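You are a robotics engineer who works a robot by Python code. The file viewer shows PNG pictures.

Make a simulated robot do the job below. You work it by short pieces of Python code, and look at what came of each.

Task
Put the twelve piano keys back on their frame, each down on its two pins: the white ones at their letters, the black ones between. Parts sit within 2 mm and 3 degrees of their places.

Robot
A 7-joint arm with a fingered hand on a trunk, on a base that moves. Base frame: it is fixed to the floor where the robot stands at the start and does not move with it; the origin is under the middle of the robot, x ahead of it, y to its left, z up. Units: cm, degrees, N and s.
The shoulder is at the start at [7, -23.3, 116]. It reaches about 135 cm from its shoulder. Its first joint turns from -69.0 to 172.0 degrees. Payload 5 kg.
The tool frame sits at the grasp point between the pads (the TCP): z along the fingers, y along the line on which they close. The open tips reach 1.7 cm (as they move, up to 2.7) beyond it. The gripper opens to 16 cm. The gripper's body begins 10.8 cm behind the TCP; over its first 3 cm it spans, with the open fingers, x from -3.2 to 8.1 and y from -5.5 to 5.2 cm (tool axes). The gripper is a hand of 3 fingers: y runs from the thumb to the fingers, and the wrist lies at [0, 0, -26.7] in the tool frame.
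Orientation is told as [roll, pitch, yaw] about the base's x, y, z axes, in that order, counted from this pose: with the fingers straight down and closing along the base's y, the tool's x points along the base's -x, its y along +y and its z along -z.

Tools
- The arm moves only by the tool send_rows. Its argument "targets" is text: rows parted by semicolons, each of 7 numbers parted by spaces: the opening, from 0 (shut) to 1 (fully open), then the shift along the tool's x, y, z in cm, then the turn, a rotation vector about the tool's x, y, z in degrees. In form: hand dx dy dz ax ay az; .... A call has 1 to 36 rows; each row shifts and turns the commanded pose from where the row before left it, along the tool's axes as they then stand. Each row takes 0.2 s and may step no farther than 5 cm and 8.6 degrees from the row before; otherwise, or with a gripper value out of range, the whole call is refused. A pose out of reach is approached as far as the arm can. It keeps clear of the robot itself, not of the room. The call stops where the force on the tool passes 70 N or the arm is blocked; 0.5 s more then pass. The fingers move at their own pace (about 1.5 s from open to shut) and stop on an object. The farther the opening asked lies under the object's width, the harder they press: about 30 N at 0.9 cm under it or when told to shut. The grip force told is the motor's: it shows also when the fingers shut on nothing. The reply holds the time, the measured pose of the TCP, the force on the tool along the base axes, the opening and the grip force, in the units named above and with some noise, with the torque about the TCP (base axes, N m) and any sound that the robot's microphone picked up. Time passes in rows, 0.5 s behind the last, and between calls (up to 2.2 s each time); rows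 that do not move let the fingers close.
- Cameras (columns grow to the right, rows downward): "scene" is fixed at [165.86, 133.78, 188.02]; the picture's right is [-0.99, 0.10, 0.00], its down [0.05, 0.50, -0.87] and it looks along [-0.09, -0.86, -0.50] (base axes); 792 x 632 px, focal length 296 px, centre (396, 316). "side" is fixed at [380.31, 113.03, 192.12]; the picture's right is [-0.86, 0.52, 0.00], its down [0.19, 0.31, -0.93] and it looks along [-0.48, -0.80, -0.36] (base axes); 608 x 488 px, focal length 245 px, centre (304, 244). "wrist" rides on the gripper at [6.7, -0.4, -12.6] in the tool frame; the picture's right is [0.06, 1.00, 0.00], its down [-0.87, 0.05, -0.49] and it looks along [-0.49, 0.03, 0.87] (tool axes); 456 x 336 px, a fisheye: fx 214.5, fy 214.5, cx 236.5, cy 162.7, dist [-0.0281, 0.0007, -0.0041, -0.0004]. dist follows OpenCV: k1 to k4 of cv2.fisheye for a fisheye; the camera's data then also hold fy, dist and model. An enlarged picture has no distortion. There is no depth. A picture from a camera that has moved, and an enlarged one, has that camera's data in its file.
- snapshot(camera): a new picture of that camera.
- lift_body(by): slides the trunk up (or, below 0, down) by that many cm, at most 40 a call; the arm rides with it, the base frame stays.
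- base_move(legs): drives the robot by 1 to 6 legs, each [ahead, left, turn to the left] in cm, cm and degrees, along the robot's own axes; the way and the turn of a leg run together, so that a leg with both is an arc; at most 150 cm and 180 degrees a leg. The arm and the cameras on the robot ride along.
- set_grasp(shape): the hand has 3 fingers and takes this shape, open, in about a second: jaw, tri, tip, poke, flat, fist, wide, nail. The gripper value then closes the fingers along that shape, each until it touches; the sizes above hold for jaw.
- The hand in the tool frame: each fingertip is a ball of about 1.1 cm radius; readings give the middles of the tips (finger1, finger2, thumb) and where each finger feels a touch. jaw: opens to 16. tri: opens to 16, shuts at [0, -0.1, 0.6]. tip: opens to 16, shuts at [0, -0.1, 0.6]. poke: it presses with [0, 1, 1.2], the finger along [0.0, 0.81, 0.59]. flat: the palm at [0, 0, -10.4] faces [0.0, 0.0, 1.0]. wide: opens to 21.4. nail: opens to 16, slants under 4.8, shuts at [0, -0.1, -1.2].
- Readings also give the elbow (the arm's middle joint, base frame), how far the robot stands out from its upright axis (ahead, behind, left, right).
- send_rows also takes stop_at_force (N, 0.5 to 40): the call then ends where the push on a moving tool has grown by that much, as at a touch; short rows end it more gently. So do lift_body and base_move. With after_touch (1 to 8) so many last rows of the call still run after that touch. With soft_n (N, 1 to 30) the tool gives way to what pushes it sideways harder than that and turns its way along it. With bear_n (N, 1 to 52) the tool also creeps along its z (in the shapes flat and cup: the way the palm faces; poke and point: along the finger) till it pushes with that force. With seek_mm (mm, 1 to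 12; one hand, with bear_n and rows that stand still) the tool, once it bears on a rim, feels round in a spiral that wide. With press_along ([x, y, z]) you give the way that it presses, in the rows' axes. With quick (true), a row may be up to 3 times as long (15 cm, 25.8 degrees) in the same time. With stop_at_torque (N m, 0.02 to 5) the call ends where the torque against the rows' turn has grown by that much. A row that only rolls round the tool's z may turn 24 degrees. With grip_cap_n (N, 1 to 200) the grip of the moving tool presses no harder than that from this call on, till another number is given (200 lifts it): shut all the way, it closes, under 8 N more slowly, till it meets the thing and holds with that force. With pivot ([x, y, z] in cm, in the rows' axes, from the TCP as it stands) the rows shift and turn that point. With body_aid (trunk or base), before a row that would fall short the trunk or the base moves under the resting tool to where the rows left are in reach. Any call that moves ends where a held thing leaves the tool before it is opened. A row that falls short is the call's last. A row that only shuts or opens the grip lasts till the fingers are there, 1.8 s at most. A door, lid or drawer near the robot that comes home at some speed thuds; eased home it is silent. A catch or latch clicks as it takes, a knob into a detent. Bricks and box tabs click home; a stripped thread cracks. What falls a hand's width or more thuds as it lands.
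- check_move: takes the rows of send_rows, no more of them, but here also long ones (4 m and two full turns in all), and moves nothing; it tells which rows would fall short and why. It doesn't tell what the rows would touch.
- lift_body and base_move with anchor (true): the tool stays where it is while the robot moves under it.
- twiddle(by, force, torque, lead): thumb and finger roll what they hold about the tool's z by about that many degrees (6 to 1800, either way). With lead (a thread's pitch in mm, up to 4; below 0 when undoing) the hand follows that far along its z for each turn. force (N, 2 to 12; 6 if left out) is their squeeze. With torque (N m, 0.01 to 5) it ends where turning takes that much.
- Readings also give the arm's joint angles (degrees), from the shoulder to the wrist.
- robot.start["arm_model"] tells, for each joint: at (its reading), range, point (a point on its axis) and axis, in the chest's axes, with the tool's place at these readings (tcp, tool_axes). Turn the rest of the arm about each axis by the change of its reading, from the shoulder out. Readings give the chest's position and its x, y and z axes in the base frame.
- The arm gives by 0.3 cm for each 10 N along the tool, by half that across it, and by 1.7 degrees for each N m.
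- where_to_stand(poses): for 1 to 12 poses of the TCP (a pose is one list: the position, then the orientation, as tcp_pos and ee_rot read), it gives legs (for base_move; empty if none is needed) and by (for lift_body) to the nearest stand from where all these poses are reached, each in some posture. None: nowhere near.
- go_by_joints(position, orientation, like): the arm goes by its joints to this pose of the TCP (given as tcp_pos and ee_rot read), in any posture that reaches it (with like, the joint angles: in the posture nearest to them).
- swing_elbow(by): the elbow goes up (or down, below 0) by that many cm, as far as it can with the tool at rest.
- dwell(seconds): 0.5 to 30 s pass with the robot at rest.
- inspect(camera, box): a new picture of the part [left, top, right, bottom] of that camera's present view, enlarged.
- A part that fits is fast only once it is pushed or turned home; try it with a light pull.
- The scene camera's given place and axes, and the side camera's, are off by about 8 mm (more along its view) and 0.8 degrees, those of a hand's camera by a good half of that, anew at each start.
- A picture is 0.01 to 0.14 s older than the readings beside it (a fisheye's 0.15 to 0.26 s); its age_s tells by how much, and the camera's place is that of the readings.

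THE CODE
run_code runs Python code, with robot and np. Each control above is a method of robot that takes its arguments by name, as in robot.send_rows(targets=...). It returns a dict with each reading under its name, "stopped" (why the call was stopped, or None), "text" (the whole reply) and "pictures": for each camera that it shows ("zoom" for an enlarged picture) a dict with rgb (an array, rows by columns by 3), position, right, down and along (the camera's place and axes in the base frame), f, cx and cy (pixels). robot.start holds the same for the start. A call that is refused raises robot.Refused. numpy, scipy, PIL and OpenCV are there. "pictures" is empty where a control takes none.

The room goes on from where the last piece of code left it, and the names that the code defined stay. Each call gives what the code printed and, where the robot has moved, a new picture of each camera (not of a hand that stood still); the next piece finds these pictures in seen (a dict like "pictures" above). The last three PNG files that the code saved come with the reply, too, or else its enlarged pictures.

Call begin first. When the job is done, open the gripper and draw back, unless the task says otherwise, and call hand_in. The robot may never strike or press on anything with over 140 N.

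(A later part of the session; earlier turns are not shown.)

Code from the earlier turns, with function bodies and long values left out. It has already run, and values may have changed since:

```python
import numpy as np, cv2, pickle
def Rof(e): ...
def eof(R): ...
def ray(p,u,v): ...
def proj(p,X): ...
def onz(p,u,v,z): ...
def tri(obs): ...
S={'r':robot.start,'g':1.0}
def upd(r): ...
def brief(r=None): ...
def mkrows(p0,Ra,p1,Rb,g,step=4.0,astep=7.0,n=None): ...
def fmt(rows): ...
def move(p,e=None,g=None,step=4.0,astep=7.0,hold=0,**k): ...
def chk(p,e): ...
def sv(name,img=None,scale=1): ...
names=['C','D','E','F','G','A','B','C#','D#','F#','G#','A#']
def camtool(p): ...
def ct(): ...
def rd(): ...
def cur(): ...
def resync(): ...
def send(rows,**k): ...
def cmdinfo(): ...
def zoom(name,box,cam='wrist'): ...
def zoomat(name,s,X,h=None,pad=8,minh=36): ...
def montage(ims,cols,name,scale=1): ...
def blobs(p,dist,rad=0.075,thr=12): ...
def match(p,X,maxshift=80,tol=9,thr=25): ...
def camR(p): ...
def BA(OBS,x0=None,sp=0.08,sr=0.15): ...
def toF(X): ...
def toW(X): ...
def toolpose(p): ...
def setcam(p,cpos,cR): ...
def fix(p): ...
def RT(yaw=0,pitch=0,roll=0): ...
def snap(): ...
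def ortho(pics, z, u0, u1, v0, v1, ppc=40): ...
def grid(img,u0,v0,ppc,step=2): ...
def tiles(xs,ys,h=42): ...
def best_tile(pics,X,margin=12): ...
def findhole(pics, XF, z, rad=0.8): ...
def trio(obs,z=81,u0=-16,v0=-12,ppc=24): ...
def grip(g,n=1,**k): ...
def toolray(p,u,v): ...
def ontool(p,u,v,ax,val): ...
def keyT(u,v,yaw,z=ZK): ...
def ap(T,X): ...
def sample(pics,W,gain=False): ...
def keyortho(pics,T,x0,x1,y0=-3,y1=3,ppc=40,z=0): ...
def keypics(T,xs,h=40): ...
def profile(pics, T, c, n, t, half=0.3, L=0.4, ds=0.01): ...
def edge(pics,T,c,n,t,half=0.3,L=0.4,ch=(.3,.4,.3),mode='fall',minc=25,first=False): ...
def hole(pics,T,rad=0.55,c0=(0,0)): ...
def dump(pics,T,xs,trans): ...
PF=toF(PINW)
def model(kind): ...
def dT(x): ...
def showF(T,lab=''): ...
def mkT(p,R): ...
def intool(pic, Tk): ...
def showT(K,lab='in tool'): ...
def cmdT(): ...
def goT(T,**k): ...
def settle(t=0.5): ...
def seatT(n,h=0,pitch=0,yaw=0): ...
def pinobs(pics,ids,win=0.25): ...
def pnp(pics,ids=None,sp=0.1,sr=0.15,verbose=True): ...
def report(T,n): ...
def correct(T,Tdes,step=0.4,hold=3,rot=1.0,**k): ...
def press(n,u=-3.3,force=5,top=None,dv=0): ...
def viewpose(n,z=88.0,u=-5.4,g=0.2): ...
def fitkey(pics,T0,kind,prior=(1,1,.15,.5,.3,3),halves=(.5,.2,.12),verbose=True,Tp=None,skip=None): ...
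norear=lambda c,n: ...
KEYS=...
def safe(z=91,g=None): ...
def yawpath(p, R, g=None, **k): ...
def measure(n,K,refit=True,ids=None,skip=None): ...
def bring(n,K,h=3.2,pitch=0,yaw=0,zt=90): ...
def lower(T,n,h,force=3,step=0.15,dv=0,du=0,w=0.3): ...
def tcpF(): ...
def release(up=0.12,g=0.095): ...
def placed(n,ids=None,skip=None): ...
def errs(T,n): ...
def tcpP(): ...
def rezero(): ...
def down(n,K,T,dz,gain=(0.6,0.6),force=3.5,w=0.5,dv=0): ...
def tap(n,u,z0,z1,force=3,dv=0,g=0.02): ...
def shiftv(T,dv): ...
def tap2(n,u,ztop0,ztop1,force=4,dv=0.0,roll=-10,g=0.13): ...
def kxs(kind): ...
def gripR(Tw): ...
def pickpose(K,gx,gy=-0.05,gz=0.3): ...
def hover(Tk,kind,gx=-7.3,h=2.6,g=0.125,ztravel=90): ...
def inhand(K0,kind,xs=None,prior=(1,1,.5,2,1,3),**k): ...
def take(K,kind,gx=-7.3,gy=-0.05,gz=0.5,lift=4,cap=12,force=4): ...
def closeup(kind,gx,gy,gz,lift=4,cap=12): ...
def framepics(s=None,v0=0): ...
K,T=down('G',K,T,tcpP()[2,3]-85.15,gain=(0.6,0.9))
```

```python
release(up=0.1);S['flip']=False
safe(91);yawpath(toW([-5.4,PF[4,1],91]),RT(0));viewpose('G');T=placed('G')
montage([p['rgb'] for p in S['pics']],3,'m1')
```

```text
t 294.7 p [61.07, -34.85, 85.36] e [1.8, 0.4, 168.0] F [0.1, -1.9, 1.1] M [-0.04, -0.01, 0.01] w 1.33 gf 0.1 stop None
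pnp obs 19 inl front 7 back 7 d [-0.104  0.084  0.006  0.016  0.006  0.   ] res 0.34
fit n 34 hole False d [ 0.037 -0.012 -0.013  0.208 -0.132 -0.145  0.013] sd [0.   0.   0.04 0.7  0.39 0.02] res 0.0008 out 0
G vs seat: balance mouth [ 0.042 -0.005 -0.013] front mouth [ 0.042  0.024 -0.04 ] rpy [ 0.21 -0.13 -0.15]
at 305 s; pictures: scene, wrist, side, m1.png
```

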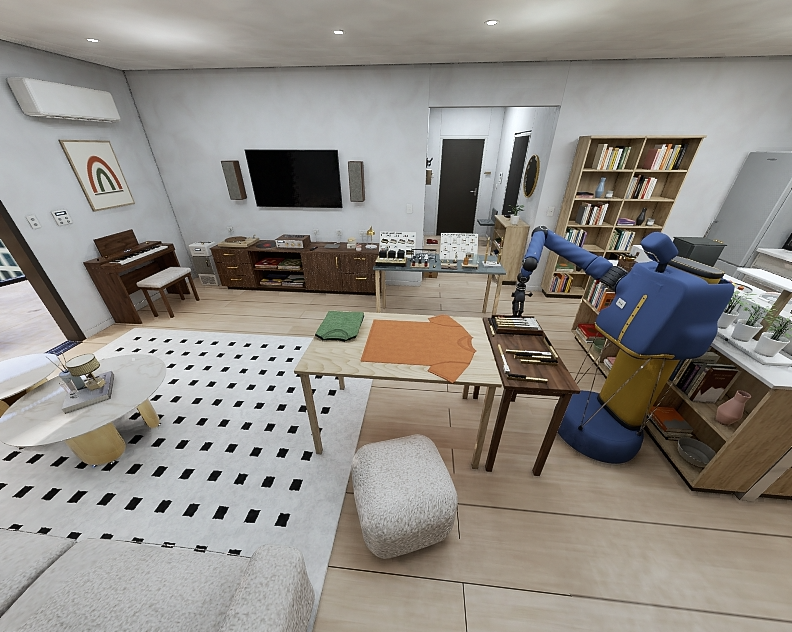

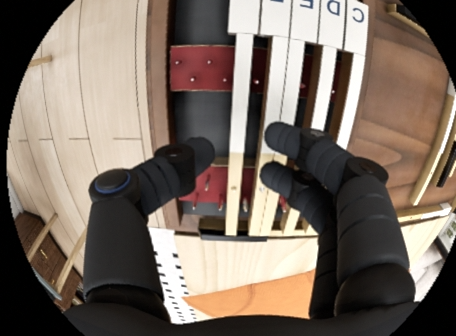

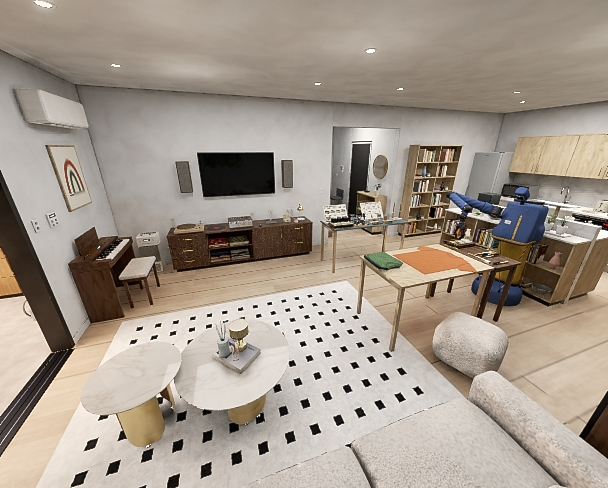

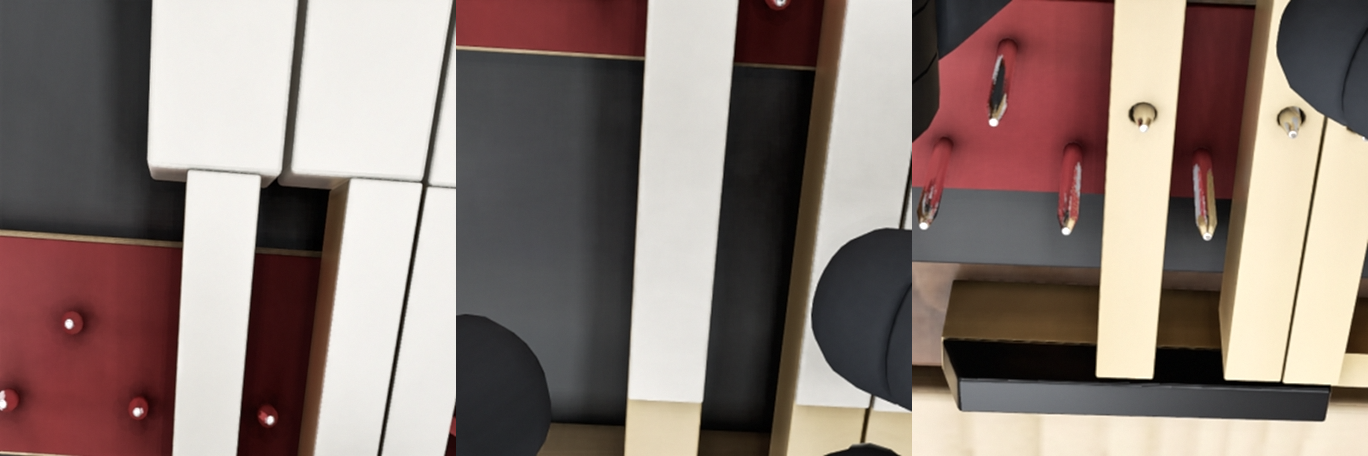

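```python
S['flip']=True
K,T=hover(KEYS['A'],'w')
K=take(K,'w',gz=0.55)
montage([p['rgb'] for p in S['pics']],3,'m0')
if K is not None:
    K,T=bring('A',K,zt=91);tcpF();rezero()
    correct(T,seatT('A',2.75,pitch=-0.3,yaw=0.1));settle();K,T=measure('A',K)
montage([p['rgb'] for p in S['pics']],3,'m1')
```

```text
fit n 32 hole True d [-0.143  0.213 -0.169 -0.025  0.272  0.044  0.009] sd [0.   0.   0.02 0.27 0.08 0.02] res 0.0012 out 0
 hole uvz [ 9.914 32.741 79.731] rpy [ -0.02   0.27 -90.46]
in tool [ 7.21  -0.212  2.824] rpy [  -0.21    0.52 -179.88]
t 313.0 p [86.58, 2.66, 80.2] e [-0.2, 0.3, 77.4] F [-0.4, 0.2, -0.5] M [0.01, -0.01, -0.01] w 2.04 gf 0.0 stop None
t 315.1 p [86.6, 2.7, 80.17] e [-0.3, 0.1, 77.4] F [-0.7, 0.1, 0.0] M [0.01, 0.0, 0.03] w 0.82 gf 12.2 stop None
[[1.47, 1.47, 0.65], [-1.5, 1.45, 0.67], [-0.04, -1.56, 0.49]] [[1.53, 0.6, 0.66], [-1.56, 0.63, 0.59], [-0.02, -0.57, 0.47]]
fit n 30 hole True d [-0.158  0.075  0.007  1.157  0.73   0.855  0.009] sd [0.   0.   0.02 0.52 0.08 0.03] res 0.0029 out 0
in tool [ 7.142 -0.125  0.543] rpy [   1.16    0.72 -179.14]
t 317.3 p [86.65, 2.8, 84.2] e [-0.2, 0.1, 77.4] F [0.1, 0.3, 0.0] M [0.02, 0.02, -0.01] w 0.82 gf 12.3 stop None
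[[1.51, 0.64, 0.63], [-1.51, 0.71, 0.52], [0.03, -0.67, 0.44]]
fit n 30 hole True d [ 0.    -0.003 -0.013  0.198  0.028  0.007  0.006] sd [0.   0.   0.02 0.52 0.07 0.02] res 0.0022 out 1
in tool [ 7.142 -0.122  0.556] rpy [   1.36    0.75 -179.13]
t 324.1 p [60.38, -37.5, 87.04] e [1.5, 0.6, 166.8] F [0.6, -1.0, -0.3] M [0.01, 0.0, -0.02] w 0.76 gf 11.6 stop None
fit n 30 hole True d [ 0.012 -0.024  0.003 -0.353  0.016 -0.324  0.007] sd [0.   0.   0.02 0.46 0.07 0.03] res 0.0026 out 0
in tool [ 7.154 -0.097  0.555] rpy [   1.      0.77 -179.45]
pnp obs 16 inl front 0 back 9 d [-0.065 -0.099  0.077 -0.052  0.046 -0.045] res 0.49
A vs seat: balance mouth [-0.112 -0.152  3.214] front mouth [-0.111 -0.025  3.267] rpy [-0.56  0.26 -0.63]
   tcp by pins - cmd (frame axes) [-0.112 -0.068  0.042] [-0.2   0.25 -0.31]
  F [0.09, 0.14, -0.31] M [-0.01, 0.0, 0.03] w 0.76 None
fit n 30 hole True d [ 0.005  0.002  0.019 -0.068 -0.057 -0.001  0.007] sd [0.   0.   0.02 0.46 0.07 0.03] res 0.0028 out 0
in tool [ 7.159 -0.099  0.536] rpy [   0.93    0.72 -179.46]
pnp obs 21 inl front 0 back 6 d [-0.07  -0.1    0.072  0.006 -0.008 -0.083] res 1.24
A vs seat: balance mouth [-0.002 -0.021  2.748] front mouth [-0.002 -0.05   2.642] rpy [ 0.15 -0.53  0.15]
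at 326 s; pictures: scene, wrist, side, m0.png, m1.png
```

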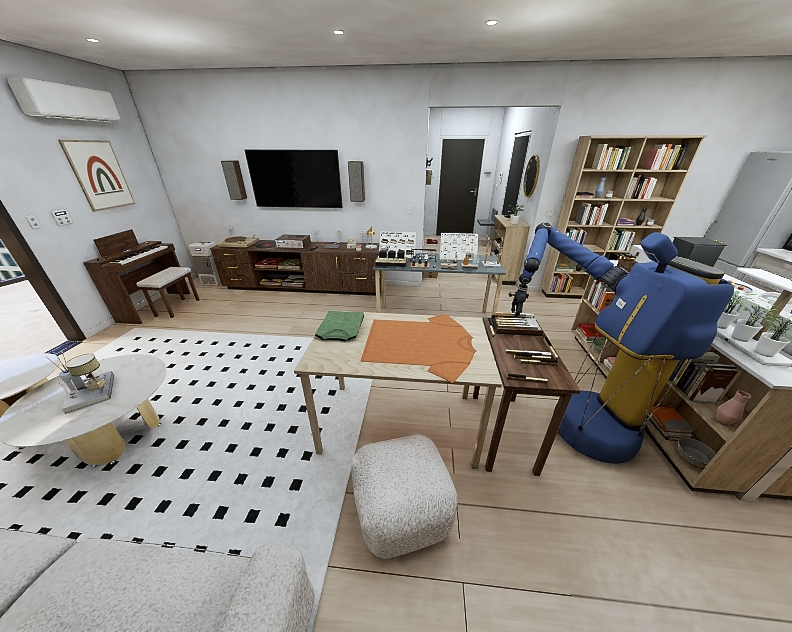

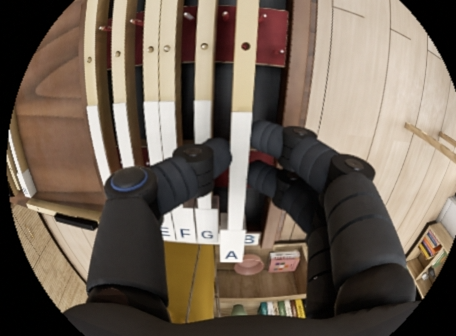

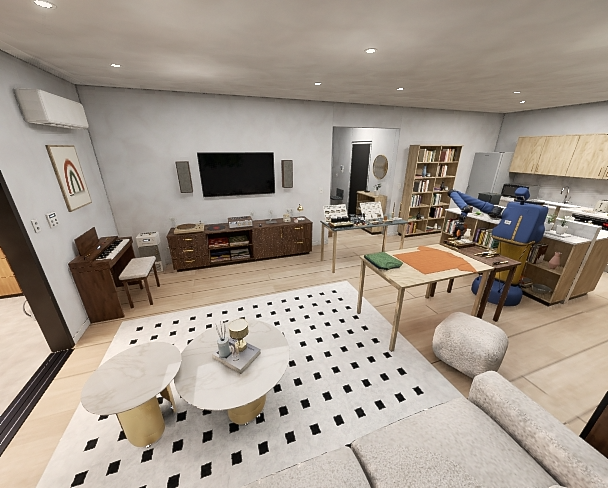

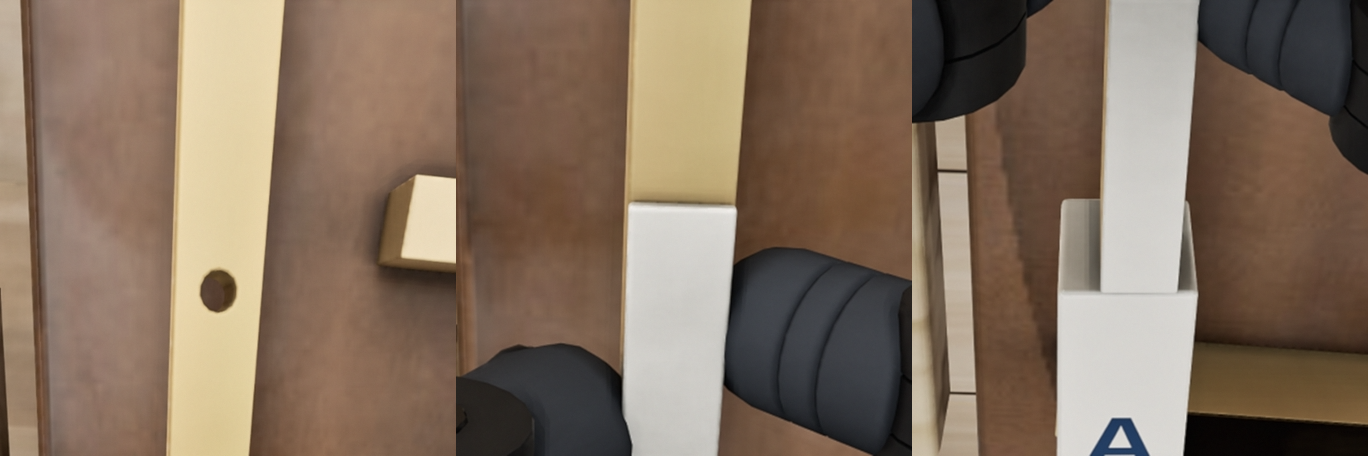

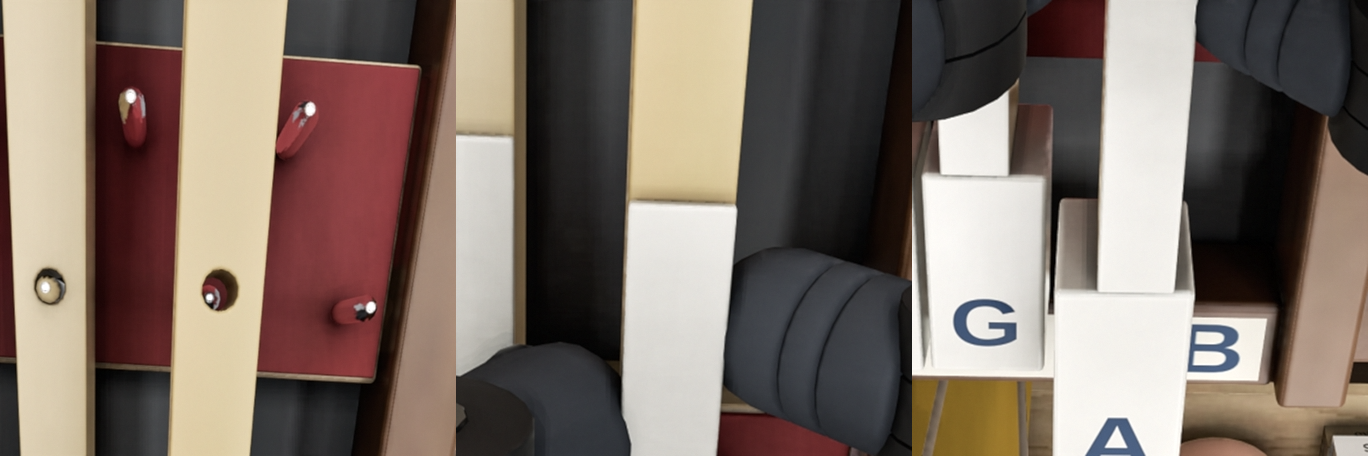

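```python
K,T=down('A',K,T,0.7,dv=-0.02)
K,T=down('A',K,T,tcpP()[2,3]-85.45,gain=(0.6,0.7))
montage([p['rgb'] for p in S['pics']],3,'m0')
a,b=errs(T,'A')
if abs(b[1])<0.09 and a[2]<1.75:
    release(up=0.05);S['flip']=False
    safe(91);yawpath(toW([-5.4,PF[5,1],91]),RT(0));viewpose('A');T=placed('A')
    montage([p['rgb'] for p in S['pics']],3,'m1')
```

```text
down: None F [0.26, 0.16, -0.23]
fit n 30 hole True d [-0.003 -0.001 -0.012 -0.058  0.036 -0.004  0.008] sd [0.   0.   0.02 0.46 0.07 0.03] res 0.0023 out 0
in tool [ 7.156 -0.098  0.548] rpy [   0.88    0.75 -179.46]
pnp obs 18 inl front 0 back 9 d [-0.014 -0.094  0.1    0.082 -0.007 -0.103] res 1.22
A vs seat: balance mouth [0.004 0.015 2.117] front mouth [ 0.005 -0.031  2.021] rpy [ 0.13 -0.48  0.23]
  tcp z 85.96
  down: None F [0.06, -0.1, -0.21]
fit n 30 hole True d [ 0.001  0.001  0.007  0.035 -0.023  0.024  0.008] sd [0.   0.   0.02 0.46 0.07 0.03] res 0.0019 out 0
in tool [ 7.157 -0.098  0.541] rpy [   0.91    0.73 -179.44]
pnp obs 18 inl front 0 back 8 d [-0.034 -0.081  0.007  0.018  0.038 -0.065] res 2.05
A vs seat: balance mouth [ 0.002 -0.037  1.548] front mouth [ 0.002 -0.088  1.466] rpy [ 0.13 -0.41  0.26]
  tcp z 85.40
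t 332.7 p [60.45, -37.69, 85.35] e [0.9, 1.2, 167.7] F [-0.9, -2.1, 0.8] M [0.02, 0.01, 0.02] w 1.36 gf 0.1 stop None
pnp obs 18 inl front 5 back 5 d [ 0.026  0.045 -0.011  0.032 -0.053 -0.061] res 0.36
fit n 34 hole False d [ 0.045 -0.026 -0.027 -0.182  0.027 -0.302  0.013] sd [0.01 0.   0.04 0.7  0.39 0.03] res 0.0012 out 0
A vs seat: balance mouth [ 0.044 -0.032 -0.027] front mouth [ 0.044  0.028 -0.022] rpy [-0.18  0.03 -0.3 ]
at 342 s; pictures: scene, wrist, side, m0.png, m1.png
```

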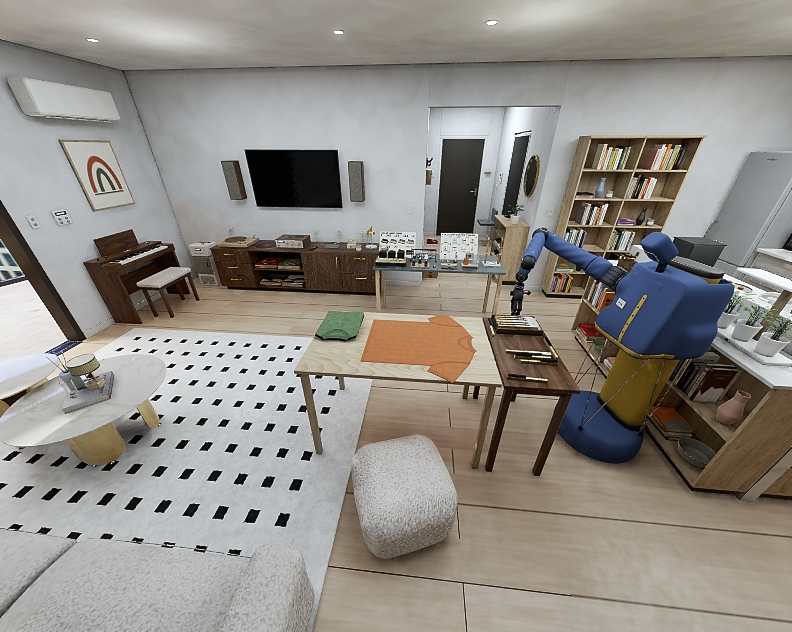

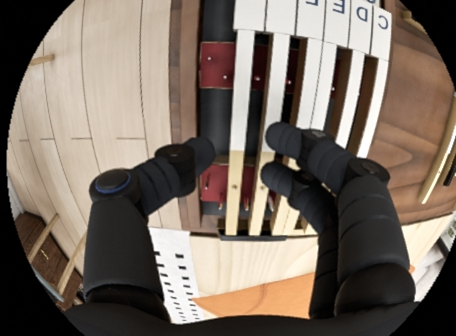

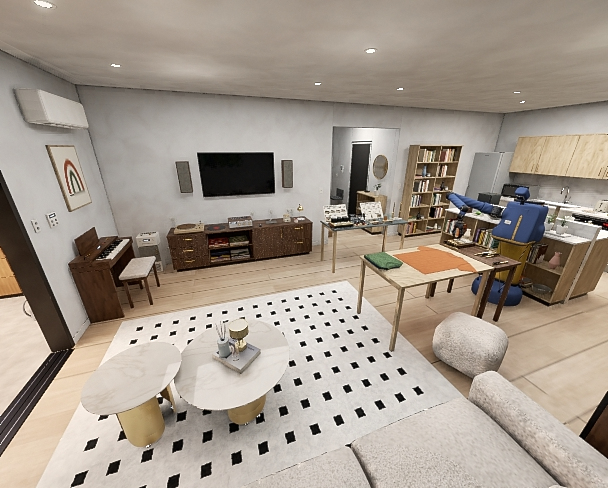

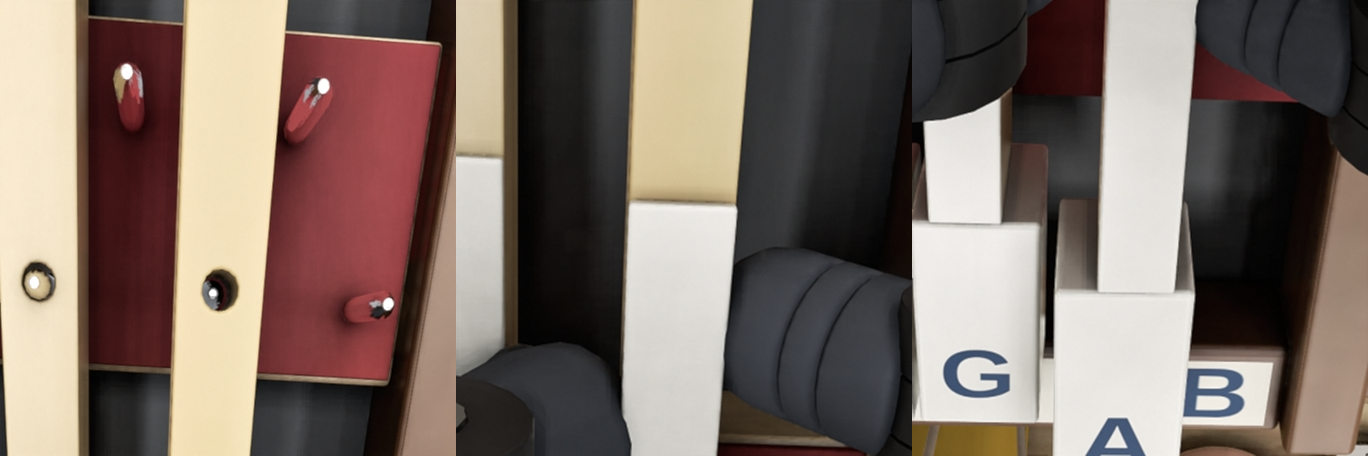

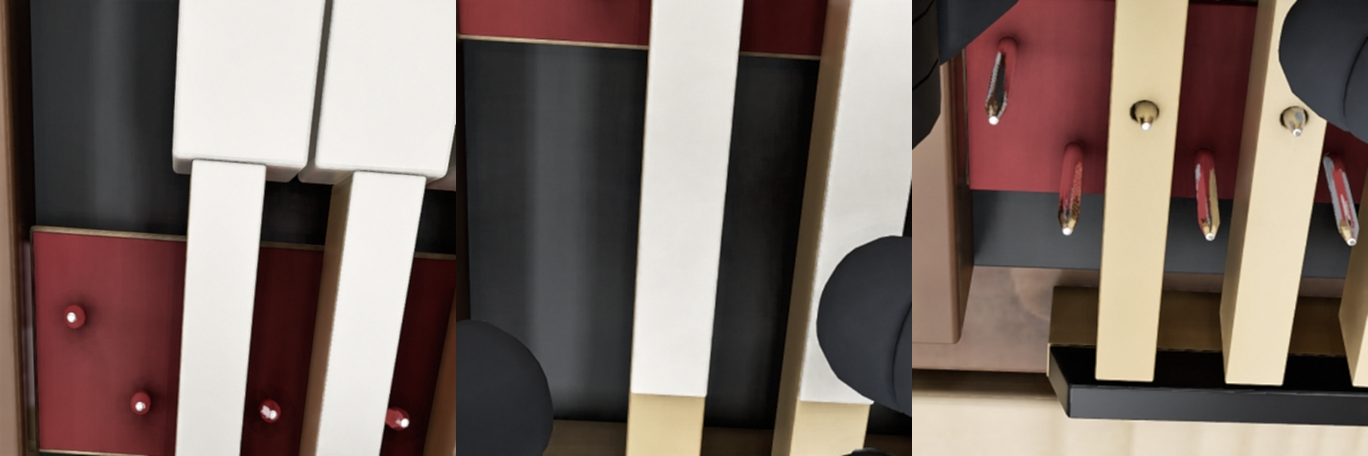

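```python
S['flip']=True
K,T=hover(KEYS['B'],'w',gx=-8.3,h=3.2)
K=take(K,'w',gx=-8.3,gz=0.55,force=3)
montage([p['rgb'] for p in S['pics']],3,'m0')
if K is not None:
    K,T=bring('B',K,zt=91);tcpF();rezero()
    correct(T,seatT('B',2.75,pitch=-0.3,yaw=0.0));settle();K,T=measure('B',K)
    montage([p['rgb'] for p in S['pics']],3,'m1')
```

```text
fit n 30 hole True d [ 0.033  0.285 -0.103  0.     0.139 -0.116  0.008] sd [0.   0.   0.02 0.27 0.08 0.02] res 0.0016 out 0
 hole uvz [-0.558 31.783 79.797] rpy [-0.    0.14 -1.92]
in tool [ 8.252 -0.148  3.3  ] rpy [  -0.03    0.21 -179.93]
t 353.9 p [66.6, -1.37, 80.5] e [0.0, 0.1, 165.9] F [0.7, 0.3, 0.6] M [-0.02, -0.03, 0.0] w 2.07 gf 0.1 stop None
t 356.0 p [66.61, -1.35, 80.47] e [0.0, 0.1, 165.9] F [-0.5, -0.2, 0.2] M [0.04, 0.0, -0.01] w 0.82 gf 12.5 stop None
[[1.49, 1.37, 0.58], [-1.53, 1.36, 0.58], [0.0, -1.62, 0.43]] [[1.52, 0.51, 0.61], [-1.55, 0.65, 0.53], [-0.02, -0.73, 0.5]]
fit n 28 hole True d [ 0.023  0.075 -0.162  1.388  0.266  0.034  0.006] sd [0.   0.   0.02 0.55 0.07 0.02] res 0.0012 out 1
in tool [ 8.323 -0.125  0.712] rpy [   1.39    0.27 -179.96]
t 358.2 p [66.58, -1.15, 84.43] e [0.0, 0.1, 165.9] F [-0.5, 0.2, -0.6] M [-0.02, 0.02, 0.0] w 0.82 gf 12.3 stop None
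[[1.51, 0.51, 0.5], [-1.53, 0.54, 0.54], [0.06, -0.65, 0.48]]
fit n 28 hole True d [ 0.003  0.007 -0.014  0.583  0.143  0.028  0.006] sd [0.   0.   0.02 0.55 0.07 0.03] res 0.0010 out 1
in tool [ 8.325 -0.133  0.725] rpy [   1.97    0.41 -179.93]
t 364.7 p [58.75, -40.14, 87.27] e [2.1, 0.5, 167.5] F [0.1, 0.6, 0.6] M [-0.01, 0.02, -0.01] w 0.82 gf 11.7 stop None
fit n 27 hole True d [ 0.013  0.044  0.029 -0.004 -0.169  0.24   0.007] sd [0.   0.   0.02 0.5  0.07 0.02] res 0.0015 out 0
in tool [ 8.339 -0.176  0.695] rpy [   1.97    0.23 -179.7 ]
pnp obs 18 inl front 0 back 7 d [-0.029 -0.059  0.064  0.032  0.015 -0.043] res 0.74
B vs seat: balance mouth [ 0.029 -0.03   3.239] front mouth [ 0.029 -0.009  3.202] rpy [-0.08 -0.19 -0.11]
   tcp by pins - cmd (frame axes) [ 0.008 -0.02   0.008] [-0.07 -0.02 -0.35]
  F [-0.4, -0.37, -0.65] M [-0.01, -0.02, -0.05] w 0.82 None
fit n 27 hole True d [ 0.002  0.002 -0.009 -0.019  0.045  0.003  0.006] sd [0.   0.   0.02 0.5  0.07 0.02] res 0.0016 out 0
in tool [ 8.34  -0.178  0.704] rpy [   1.95    0.28 -179.69]
pnp obs 19 inl front 0 back 8 d [-0.065 -0.087  0.095 -0.005 -0.115 -0.137] res 1.05
B vs seat: balance mouth [ 0.025 -0.115  2.796] front mouth [ 0.025 -0.073  2.746] rpy [-0.03 -0.25 -0.21]
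at 366 s; pictures: scene, wrist, side, m0.png, m1.png
```

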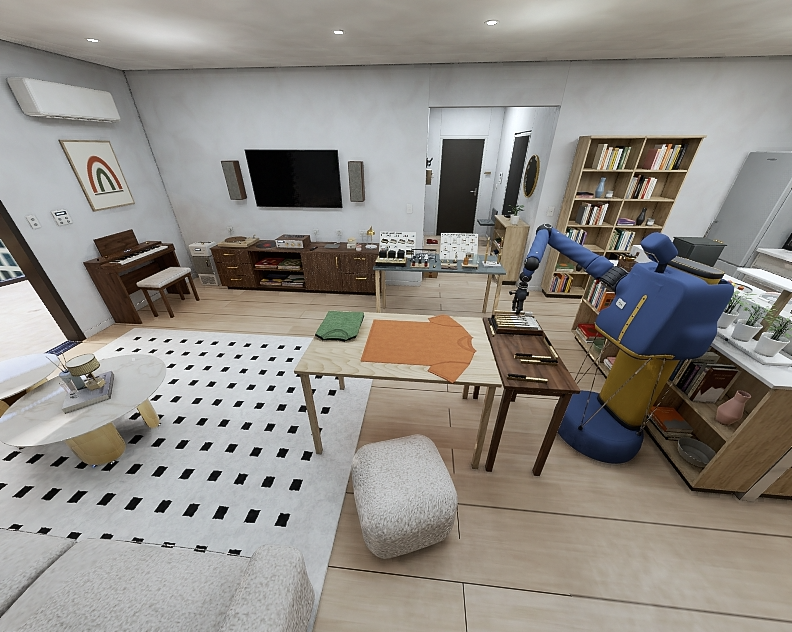

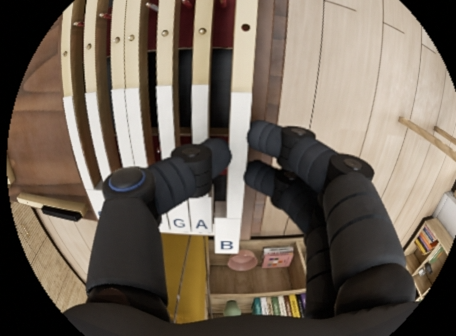

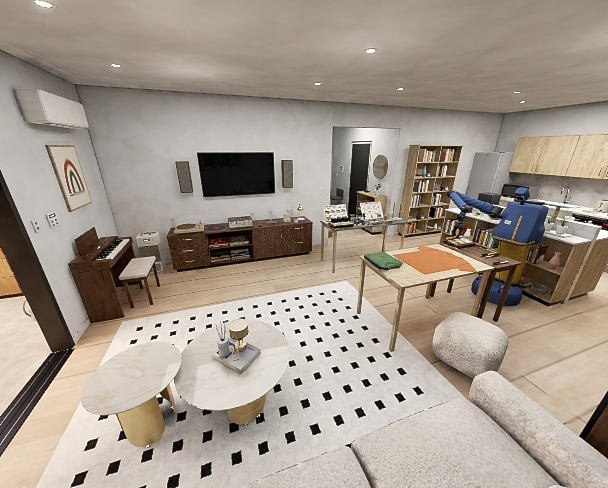

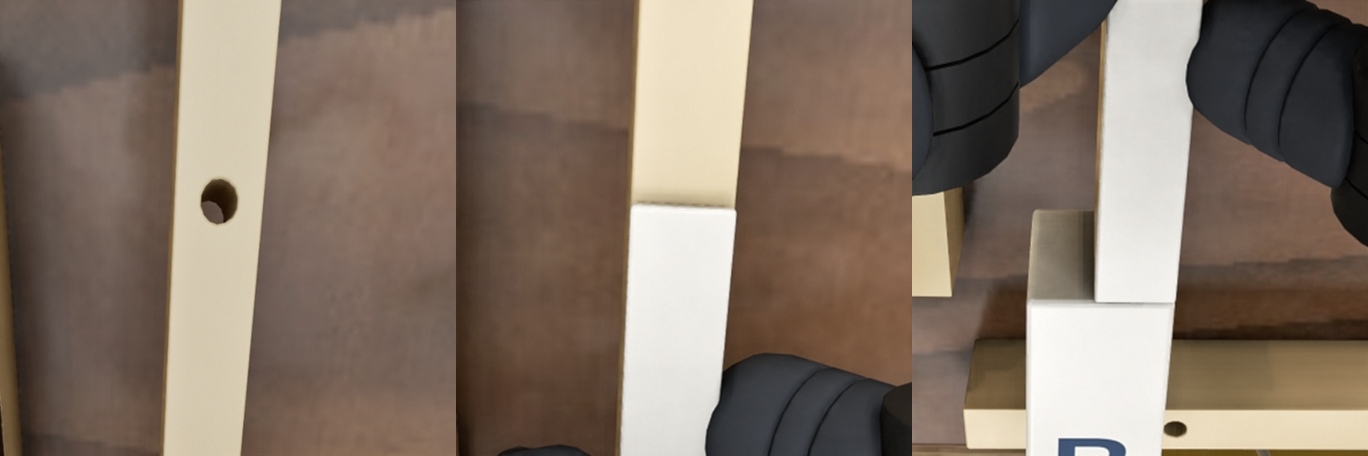

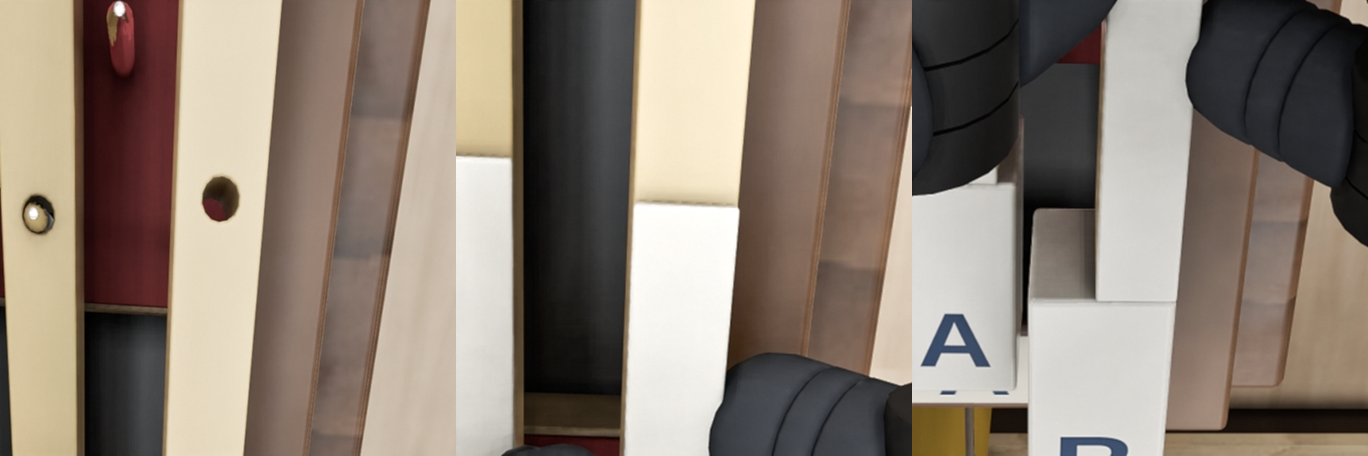

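```python
K,T=down('B',K,T,0,gain=(0.6,0.8))
a,b=errs(T,'B')
if abs(a[1])>0.07: K,T=down('B',K,T,0,gain=(0.6,0.6))
K,T=down('B',K,T,0.7,dv=-0.01)
K,T=down('B',K,T,tcpP()[2,3]-85.47,gain=(0.6,0.7))
montage([p['rgb'] for p in S['pics']],3,'m0')
a,b=errs(T,'B')
if abs(b[1])<0.09 and a[2]<1.75:
    release(up=0.05);S['flip']=False
    safe(91);yawpath(toW([-5.4,PF[6,1],91]),RT(0));viewpose('B');T=placed('B')
    montage([p['rgb'] for p in S['pics']],3,'m1')
```

```text
down: None F [0.16, 0.06, -0.78]
fit n 27 hole True d [ 0.    -0.     0.001  0.006 -0.004 -0.003  0.007] sd [0.   0.   0.02 0.5  0.07 0.02] res 0.0013 out 0
in tool [ 8.341 -0.177  0.703] rpy [   1.96    0.27 -179.69]
pnp obs 17 inl front 0 back 6 d [-0.046 -0.098  0.099  0.02  -0.023 -0.205] res 0.5
B vs seat: balance mouth [ 0.015 -0.02   2.776] front mouth [0.015 0.027 2.731] rpy [-0.14 -0.22 -0.23]
  tcp z 86.86
  down: None F [0.26, 0.04, -0.52]
fit n 27 hole True d [ 0.004  0.007  0.033 -0.134 -0.129  0.05   0.006] sd [0.   0.   0.02 0.49 0.07 0.03] res 0.0010 out 0
in tool [ 8.345 -0.183  0.67 ] rpy [   1.82    0.14 -179.65]
pnp obs 20 inl front 0 back 6 d [-0.067 -0.058  0.062  0.096 -0.073 -0.081] res 1.0
B vs seat: balance mouth [-0.036 -0.017  2.052] front mouth [-0.035  0.004  1.978] rpy [-0.16 -0.37 -0.11]
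  tcp z 86.10
  down: None F [-0.08, 0.38, -0.23]
fit n 27 hole True d [-0.     0.003  0.008 -0.017 -0.038  0.022  0.007] sd [0.   0.   0.02 0.49 0.07 0.03] res 0.0008 out 0
in tool [ 8.345 -0.186  0.663] rpy [   1.81    0.1  -179.63]
pnp obs 16 inl front 1 back 4 d [-0.019 -0.083  0.085 -0.031 -0.113 -0.254] res 1.76
B vs seat: balance mouth [ 0.03  -0.038  1.406] front mouth [ 0.031 -0.006  1.325] rpy [-0.31 -0.41 -0.16]
  tcp z 85.45
t 375.2 p [58.83, -40.04, 85.5] e [2.1, 0.4, 167.6] F [-0.6, -2.0, 1.1] M [0.01, 0.01, 0.01] w 1.31 gf 0.0 stop None
pnp obs 18 inl front 4 back 4 d [-0.07  -0.001 -0.024  0.104  0.1    0.023] res 0.72
fit n 34 hole False d [ 0.008  0.046 -0.068 -0.132  0.435  0.027  0.013] sd [0.   0.   0.04 0.69 0.39 0.03] res 0.0017 out 0
B vs seat: balance mouth [-0.007  0.042 -0.068] front mouth [-0.007  0.036  0.02 ] rpy [-0.13  0.44  0.03]
at 385 s; pictures: scene, wrist, side, m0.png, m1.png
```

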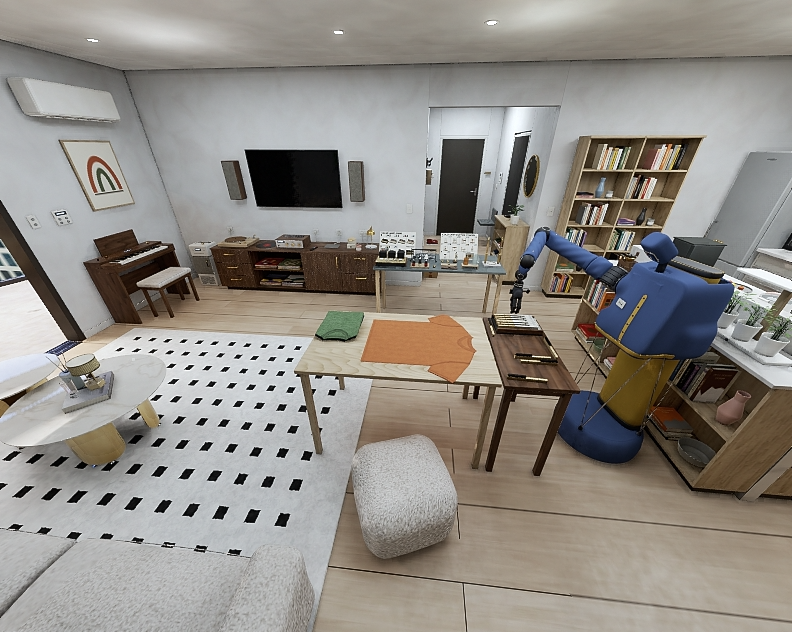

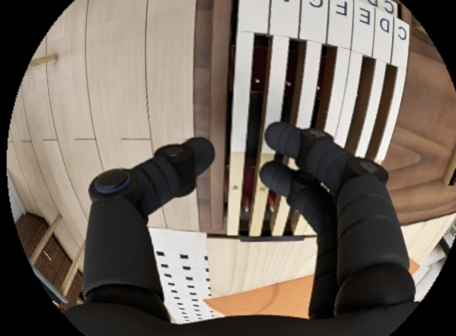

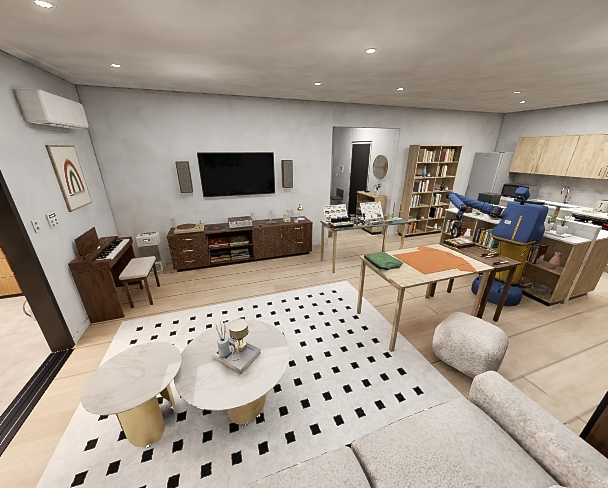

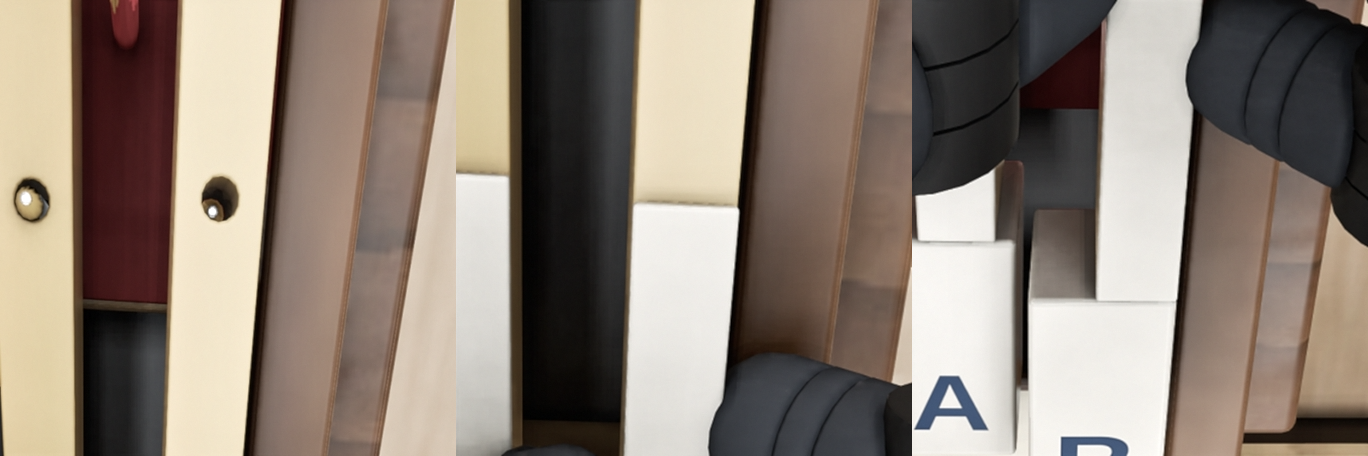

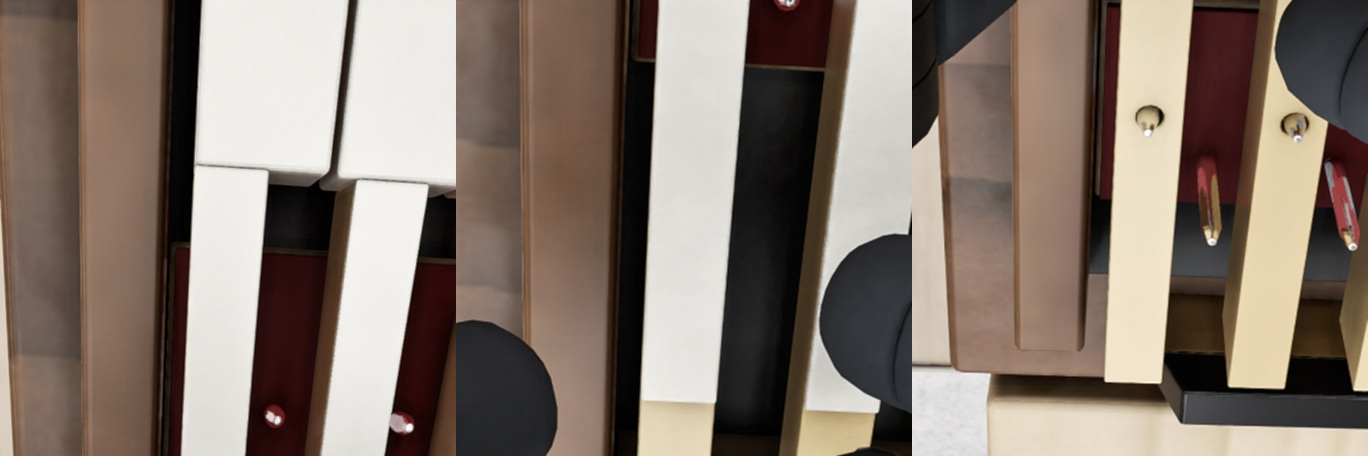

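```python
WV=[]
for (u,v) in [(-3,3.5),(-3,-3.5)]:
    move(toW([u,v,91]),RT(0,8),g=0.9,step=3,hold=4);settle()
    tl=tiles([170,240,310],[48,125,200],h=44)
    Tc=pnp(tl);WV.append([setcam(p,Tc[:3,3],Tc[:3,:3]) for p in tl])
WT={}
for n in names[:7]:
    T=fitkey(WV,seatT(n),'w',prior=(.1,.1,.3,1,1,1),halves=(.15,.12),skip=lambda c,n:n[2]==1);report(T,n);WT[n]=T
sv('o1',grid(ortho(WV[0],83.6,-21,9,-11,11,32),-21,-11,32))
KEYS.update(k1=keyT(-13.95,36.15,180.3),k2=keyT(-4.4,40.55,-0.3),k3=keyT(-22.2,31.05,89.6),k5=keyT(-4.95,56.55,177.7),k4=keyT(10.58,9.48,90.2))
safe(91);move(toW([-12,40.5,91]),RT(0),g=0.3,step=3);move(toW([-12,40.5,84.5]),RT(0),step=2,hold=4);settle()
pics=keypics(KEYS['k2'],[-14,-7,0.5]);Tb=fitkey(pics,KEYS['k2'],'b',prior=(1,1,.1,.3,.2,3));showF(Tb);KEYS['k2']=Tb
a=np.rot90(grid(keyortho(pics,Tb,-18,6,-2,2,ppc=55),-18,-2,55,1));b=np.rot90(grid(keyortho(pics,Tb,-18,6,-2,2,ppc=55,z=1.2),-18,-2,55,1))
sv('o2',np.vstack([a,b]));montage([p['rgb'] for p in pics],3,'m1')
```

```text
pnp obs 28 inl front 5 back 11 d [-0.063  0.099  0.059 -0.014  0.029  0.004] res 0.38
pnp obs 31 inl front 5 back 11 d [-0.087  0.063  0.064  0.034 -0.03   0.018] res 0.32
fit n 76 hole False d [ 0.023  0.052  0.004 -0.075  0.018  0.029  0.008] sd [0.   0.   0.   0.37 0.03 0.02] res 0.0035 out 0
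C vs seat: balance mouth [0.022 0.05  0.004] front mouth [0.022 0.044 0.008] rpy [-0.07  0.02  0.03]
fit n 80 hole False d [ 0.041 -0.036  0.002  0.011 -0.006 -0.099  0.008] sd [0.   0.   0.   0.37 0.03 0.01] res 0.0029 out 0
D vs seat: balance mouth [ 0.041 -0.036  0.002] front mouth [ 0.041 -0.016  0.001] rpy [ 0.01 -0.01 -0.1 ]
fit n 80 hole False d [ 0.038 -0.031 -0.004 -0.162 -0.012 -0.167  0.008] sd [0.   0.   0.   0.37 0.02 0.01] res 0.0018 out 0
E vs seat: balance mouth [ 0.039 -0.036 -0.004] front mouth [ 0.039 -0.003 -0.007] rpy [-0.16 -0.01 -0.17]
fit n 80 hole False d [-0.008  0.03  -0.003  0.035 -0.014 -0.094  0.006] sd [0.   0.   0.   0.39 0.03 0.01] res 0.0030 out 0
F vs seat: balance mouth [-0.007  0.031 -0.003] front mouth [-0.007  0.05  -0.006] rpy [ 0.03 -0.01 -0.09]
fit n 80 hole False d [ 0.033  0.014 -0.008  0.127 -0.026 -0.144  0.008] sd [0.   0.   0.   0.39 0.03 0.01] res 0.0032 out 0
G vs seat: balance mouth [ 0.034  0.019 -0.008] front mouth [ 0.034  0.047 -0.013] rpy [ 0.13 -0.03 -0.14]
fit n 80 hole False d [ 0.043  0.013 -0.011  0.702 -0.    -0.16   0.01 ] sd [0.   0.   0.   0.36 0.02 0.01] res 0.0022 out 0
A vs seat: balance mouth [ 0.043  0.038 -0.011] front mouth [ 0.043  0.07  -0.011] rpy [ 0.7   0.   -0.16]
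fit n 78 hole False d [-0.     0.045 -0.019  0.326 -0.005 -0.049  0.008] sd [0.   0.   0.   0.36 0.03 0.01] res 0.0026 out 0
B vs seat: balance mouth [-0.     0.056 -0.019] front mouth [-0.     0.066 -0.02 ] rpy [ 0.33 -0.   -0.05]
fit n 22 hole True d [ 0.01   0.113 -0.044  0.073  0.12  -0.208  0.008] sd [0.04 0.   0.05 0.26 0.15 0.04] res 0.0019 out 0
 hole uvz [-4.389 40.663 79.856] rpy [ 0.07  0.12 -0.51]
at 395 s; pictures: scene, wrist, side, o1.png, o2.png, m1.png
```

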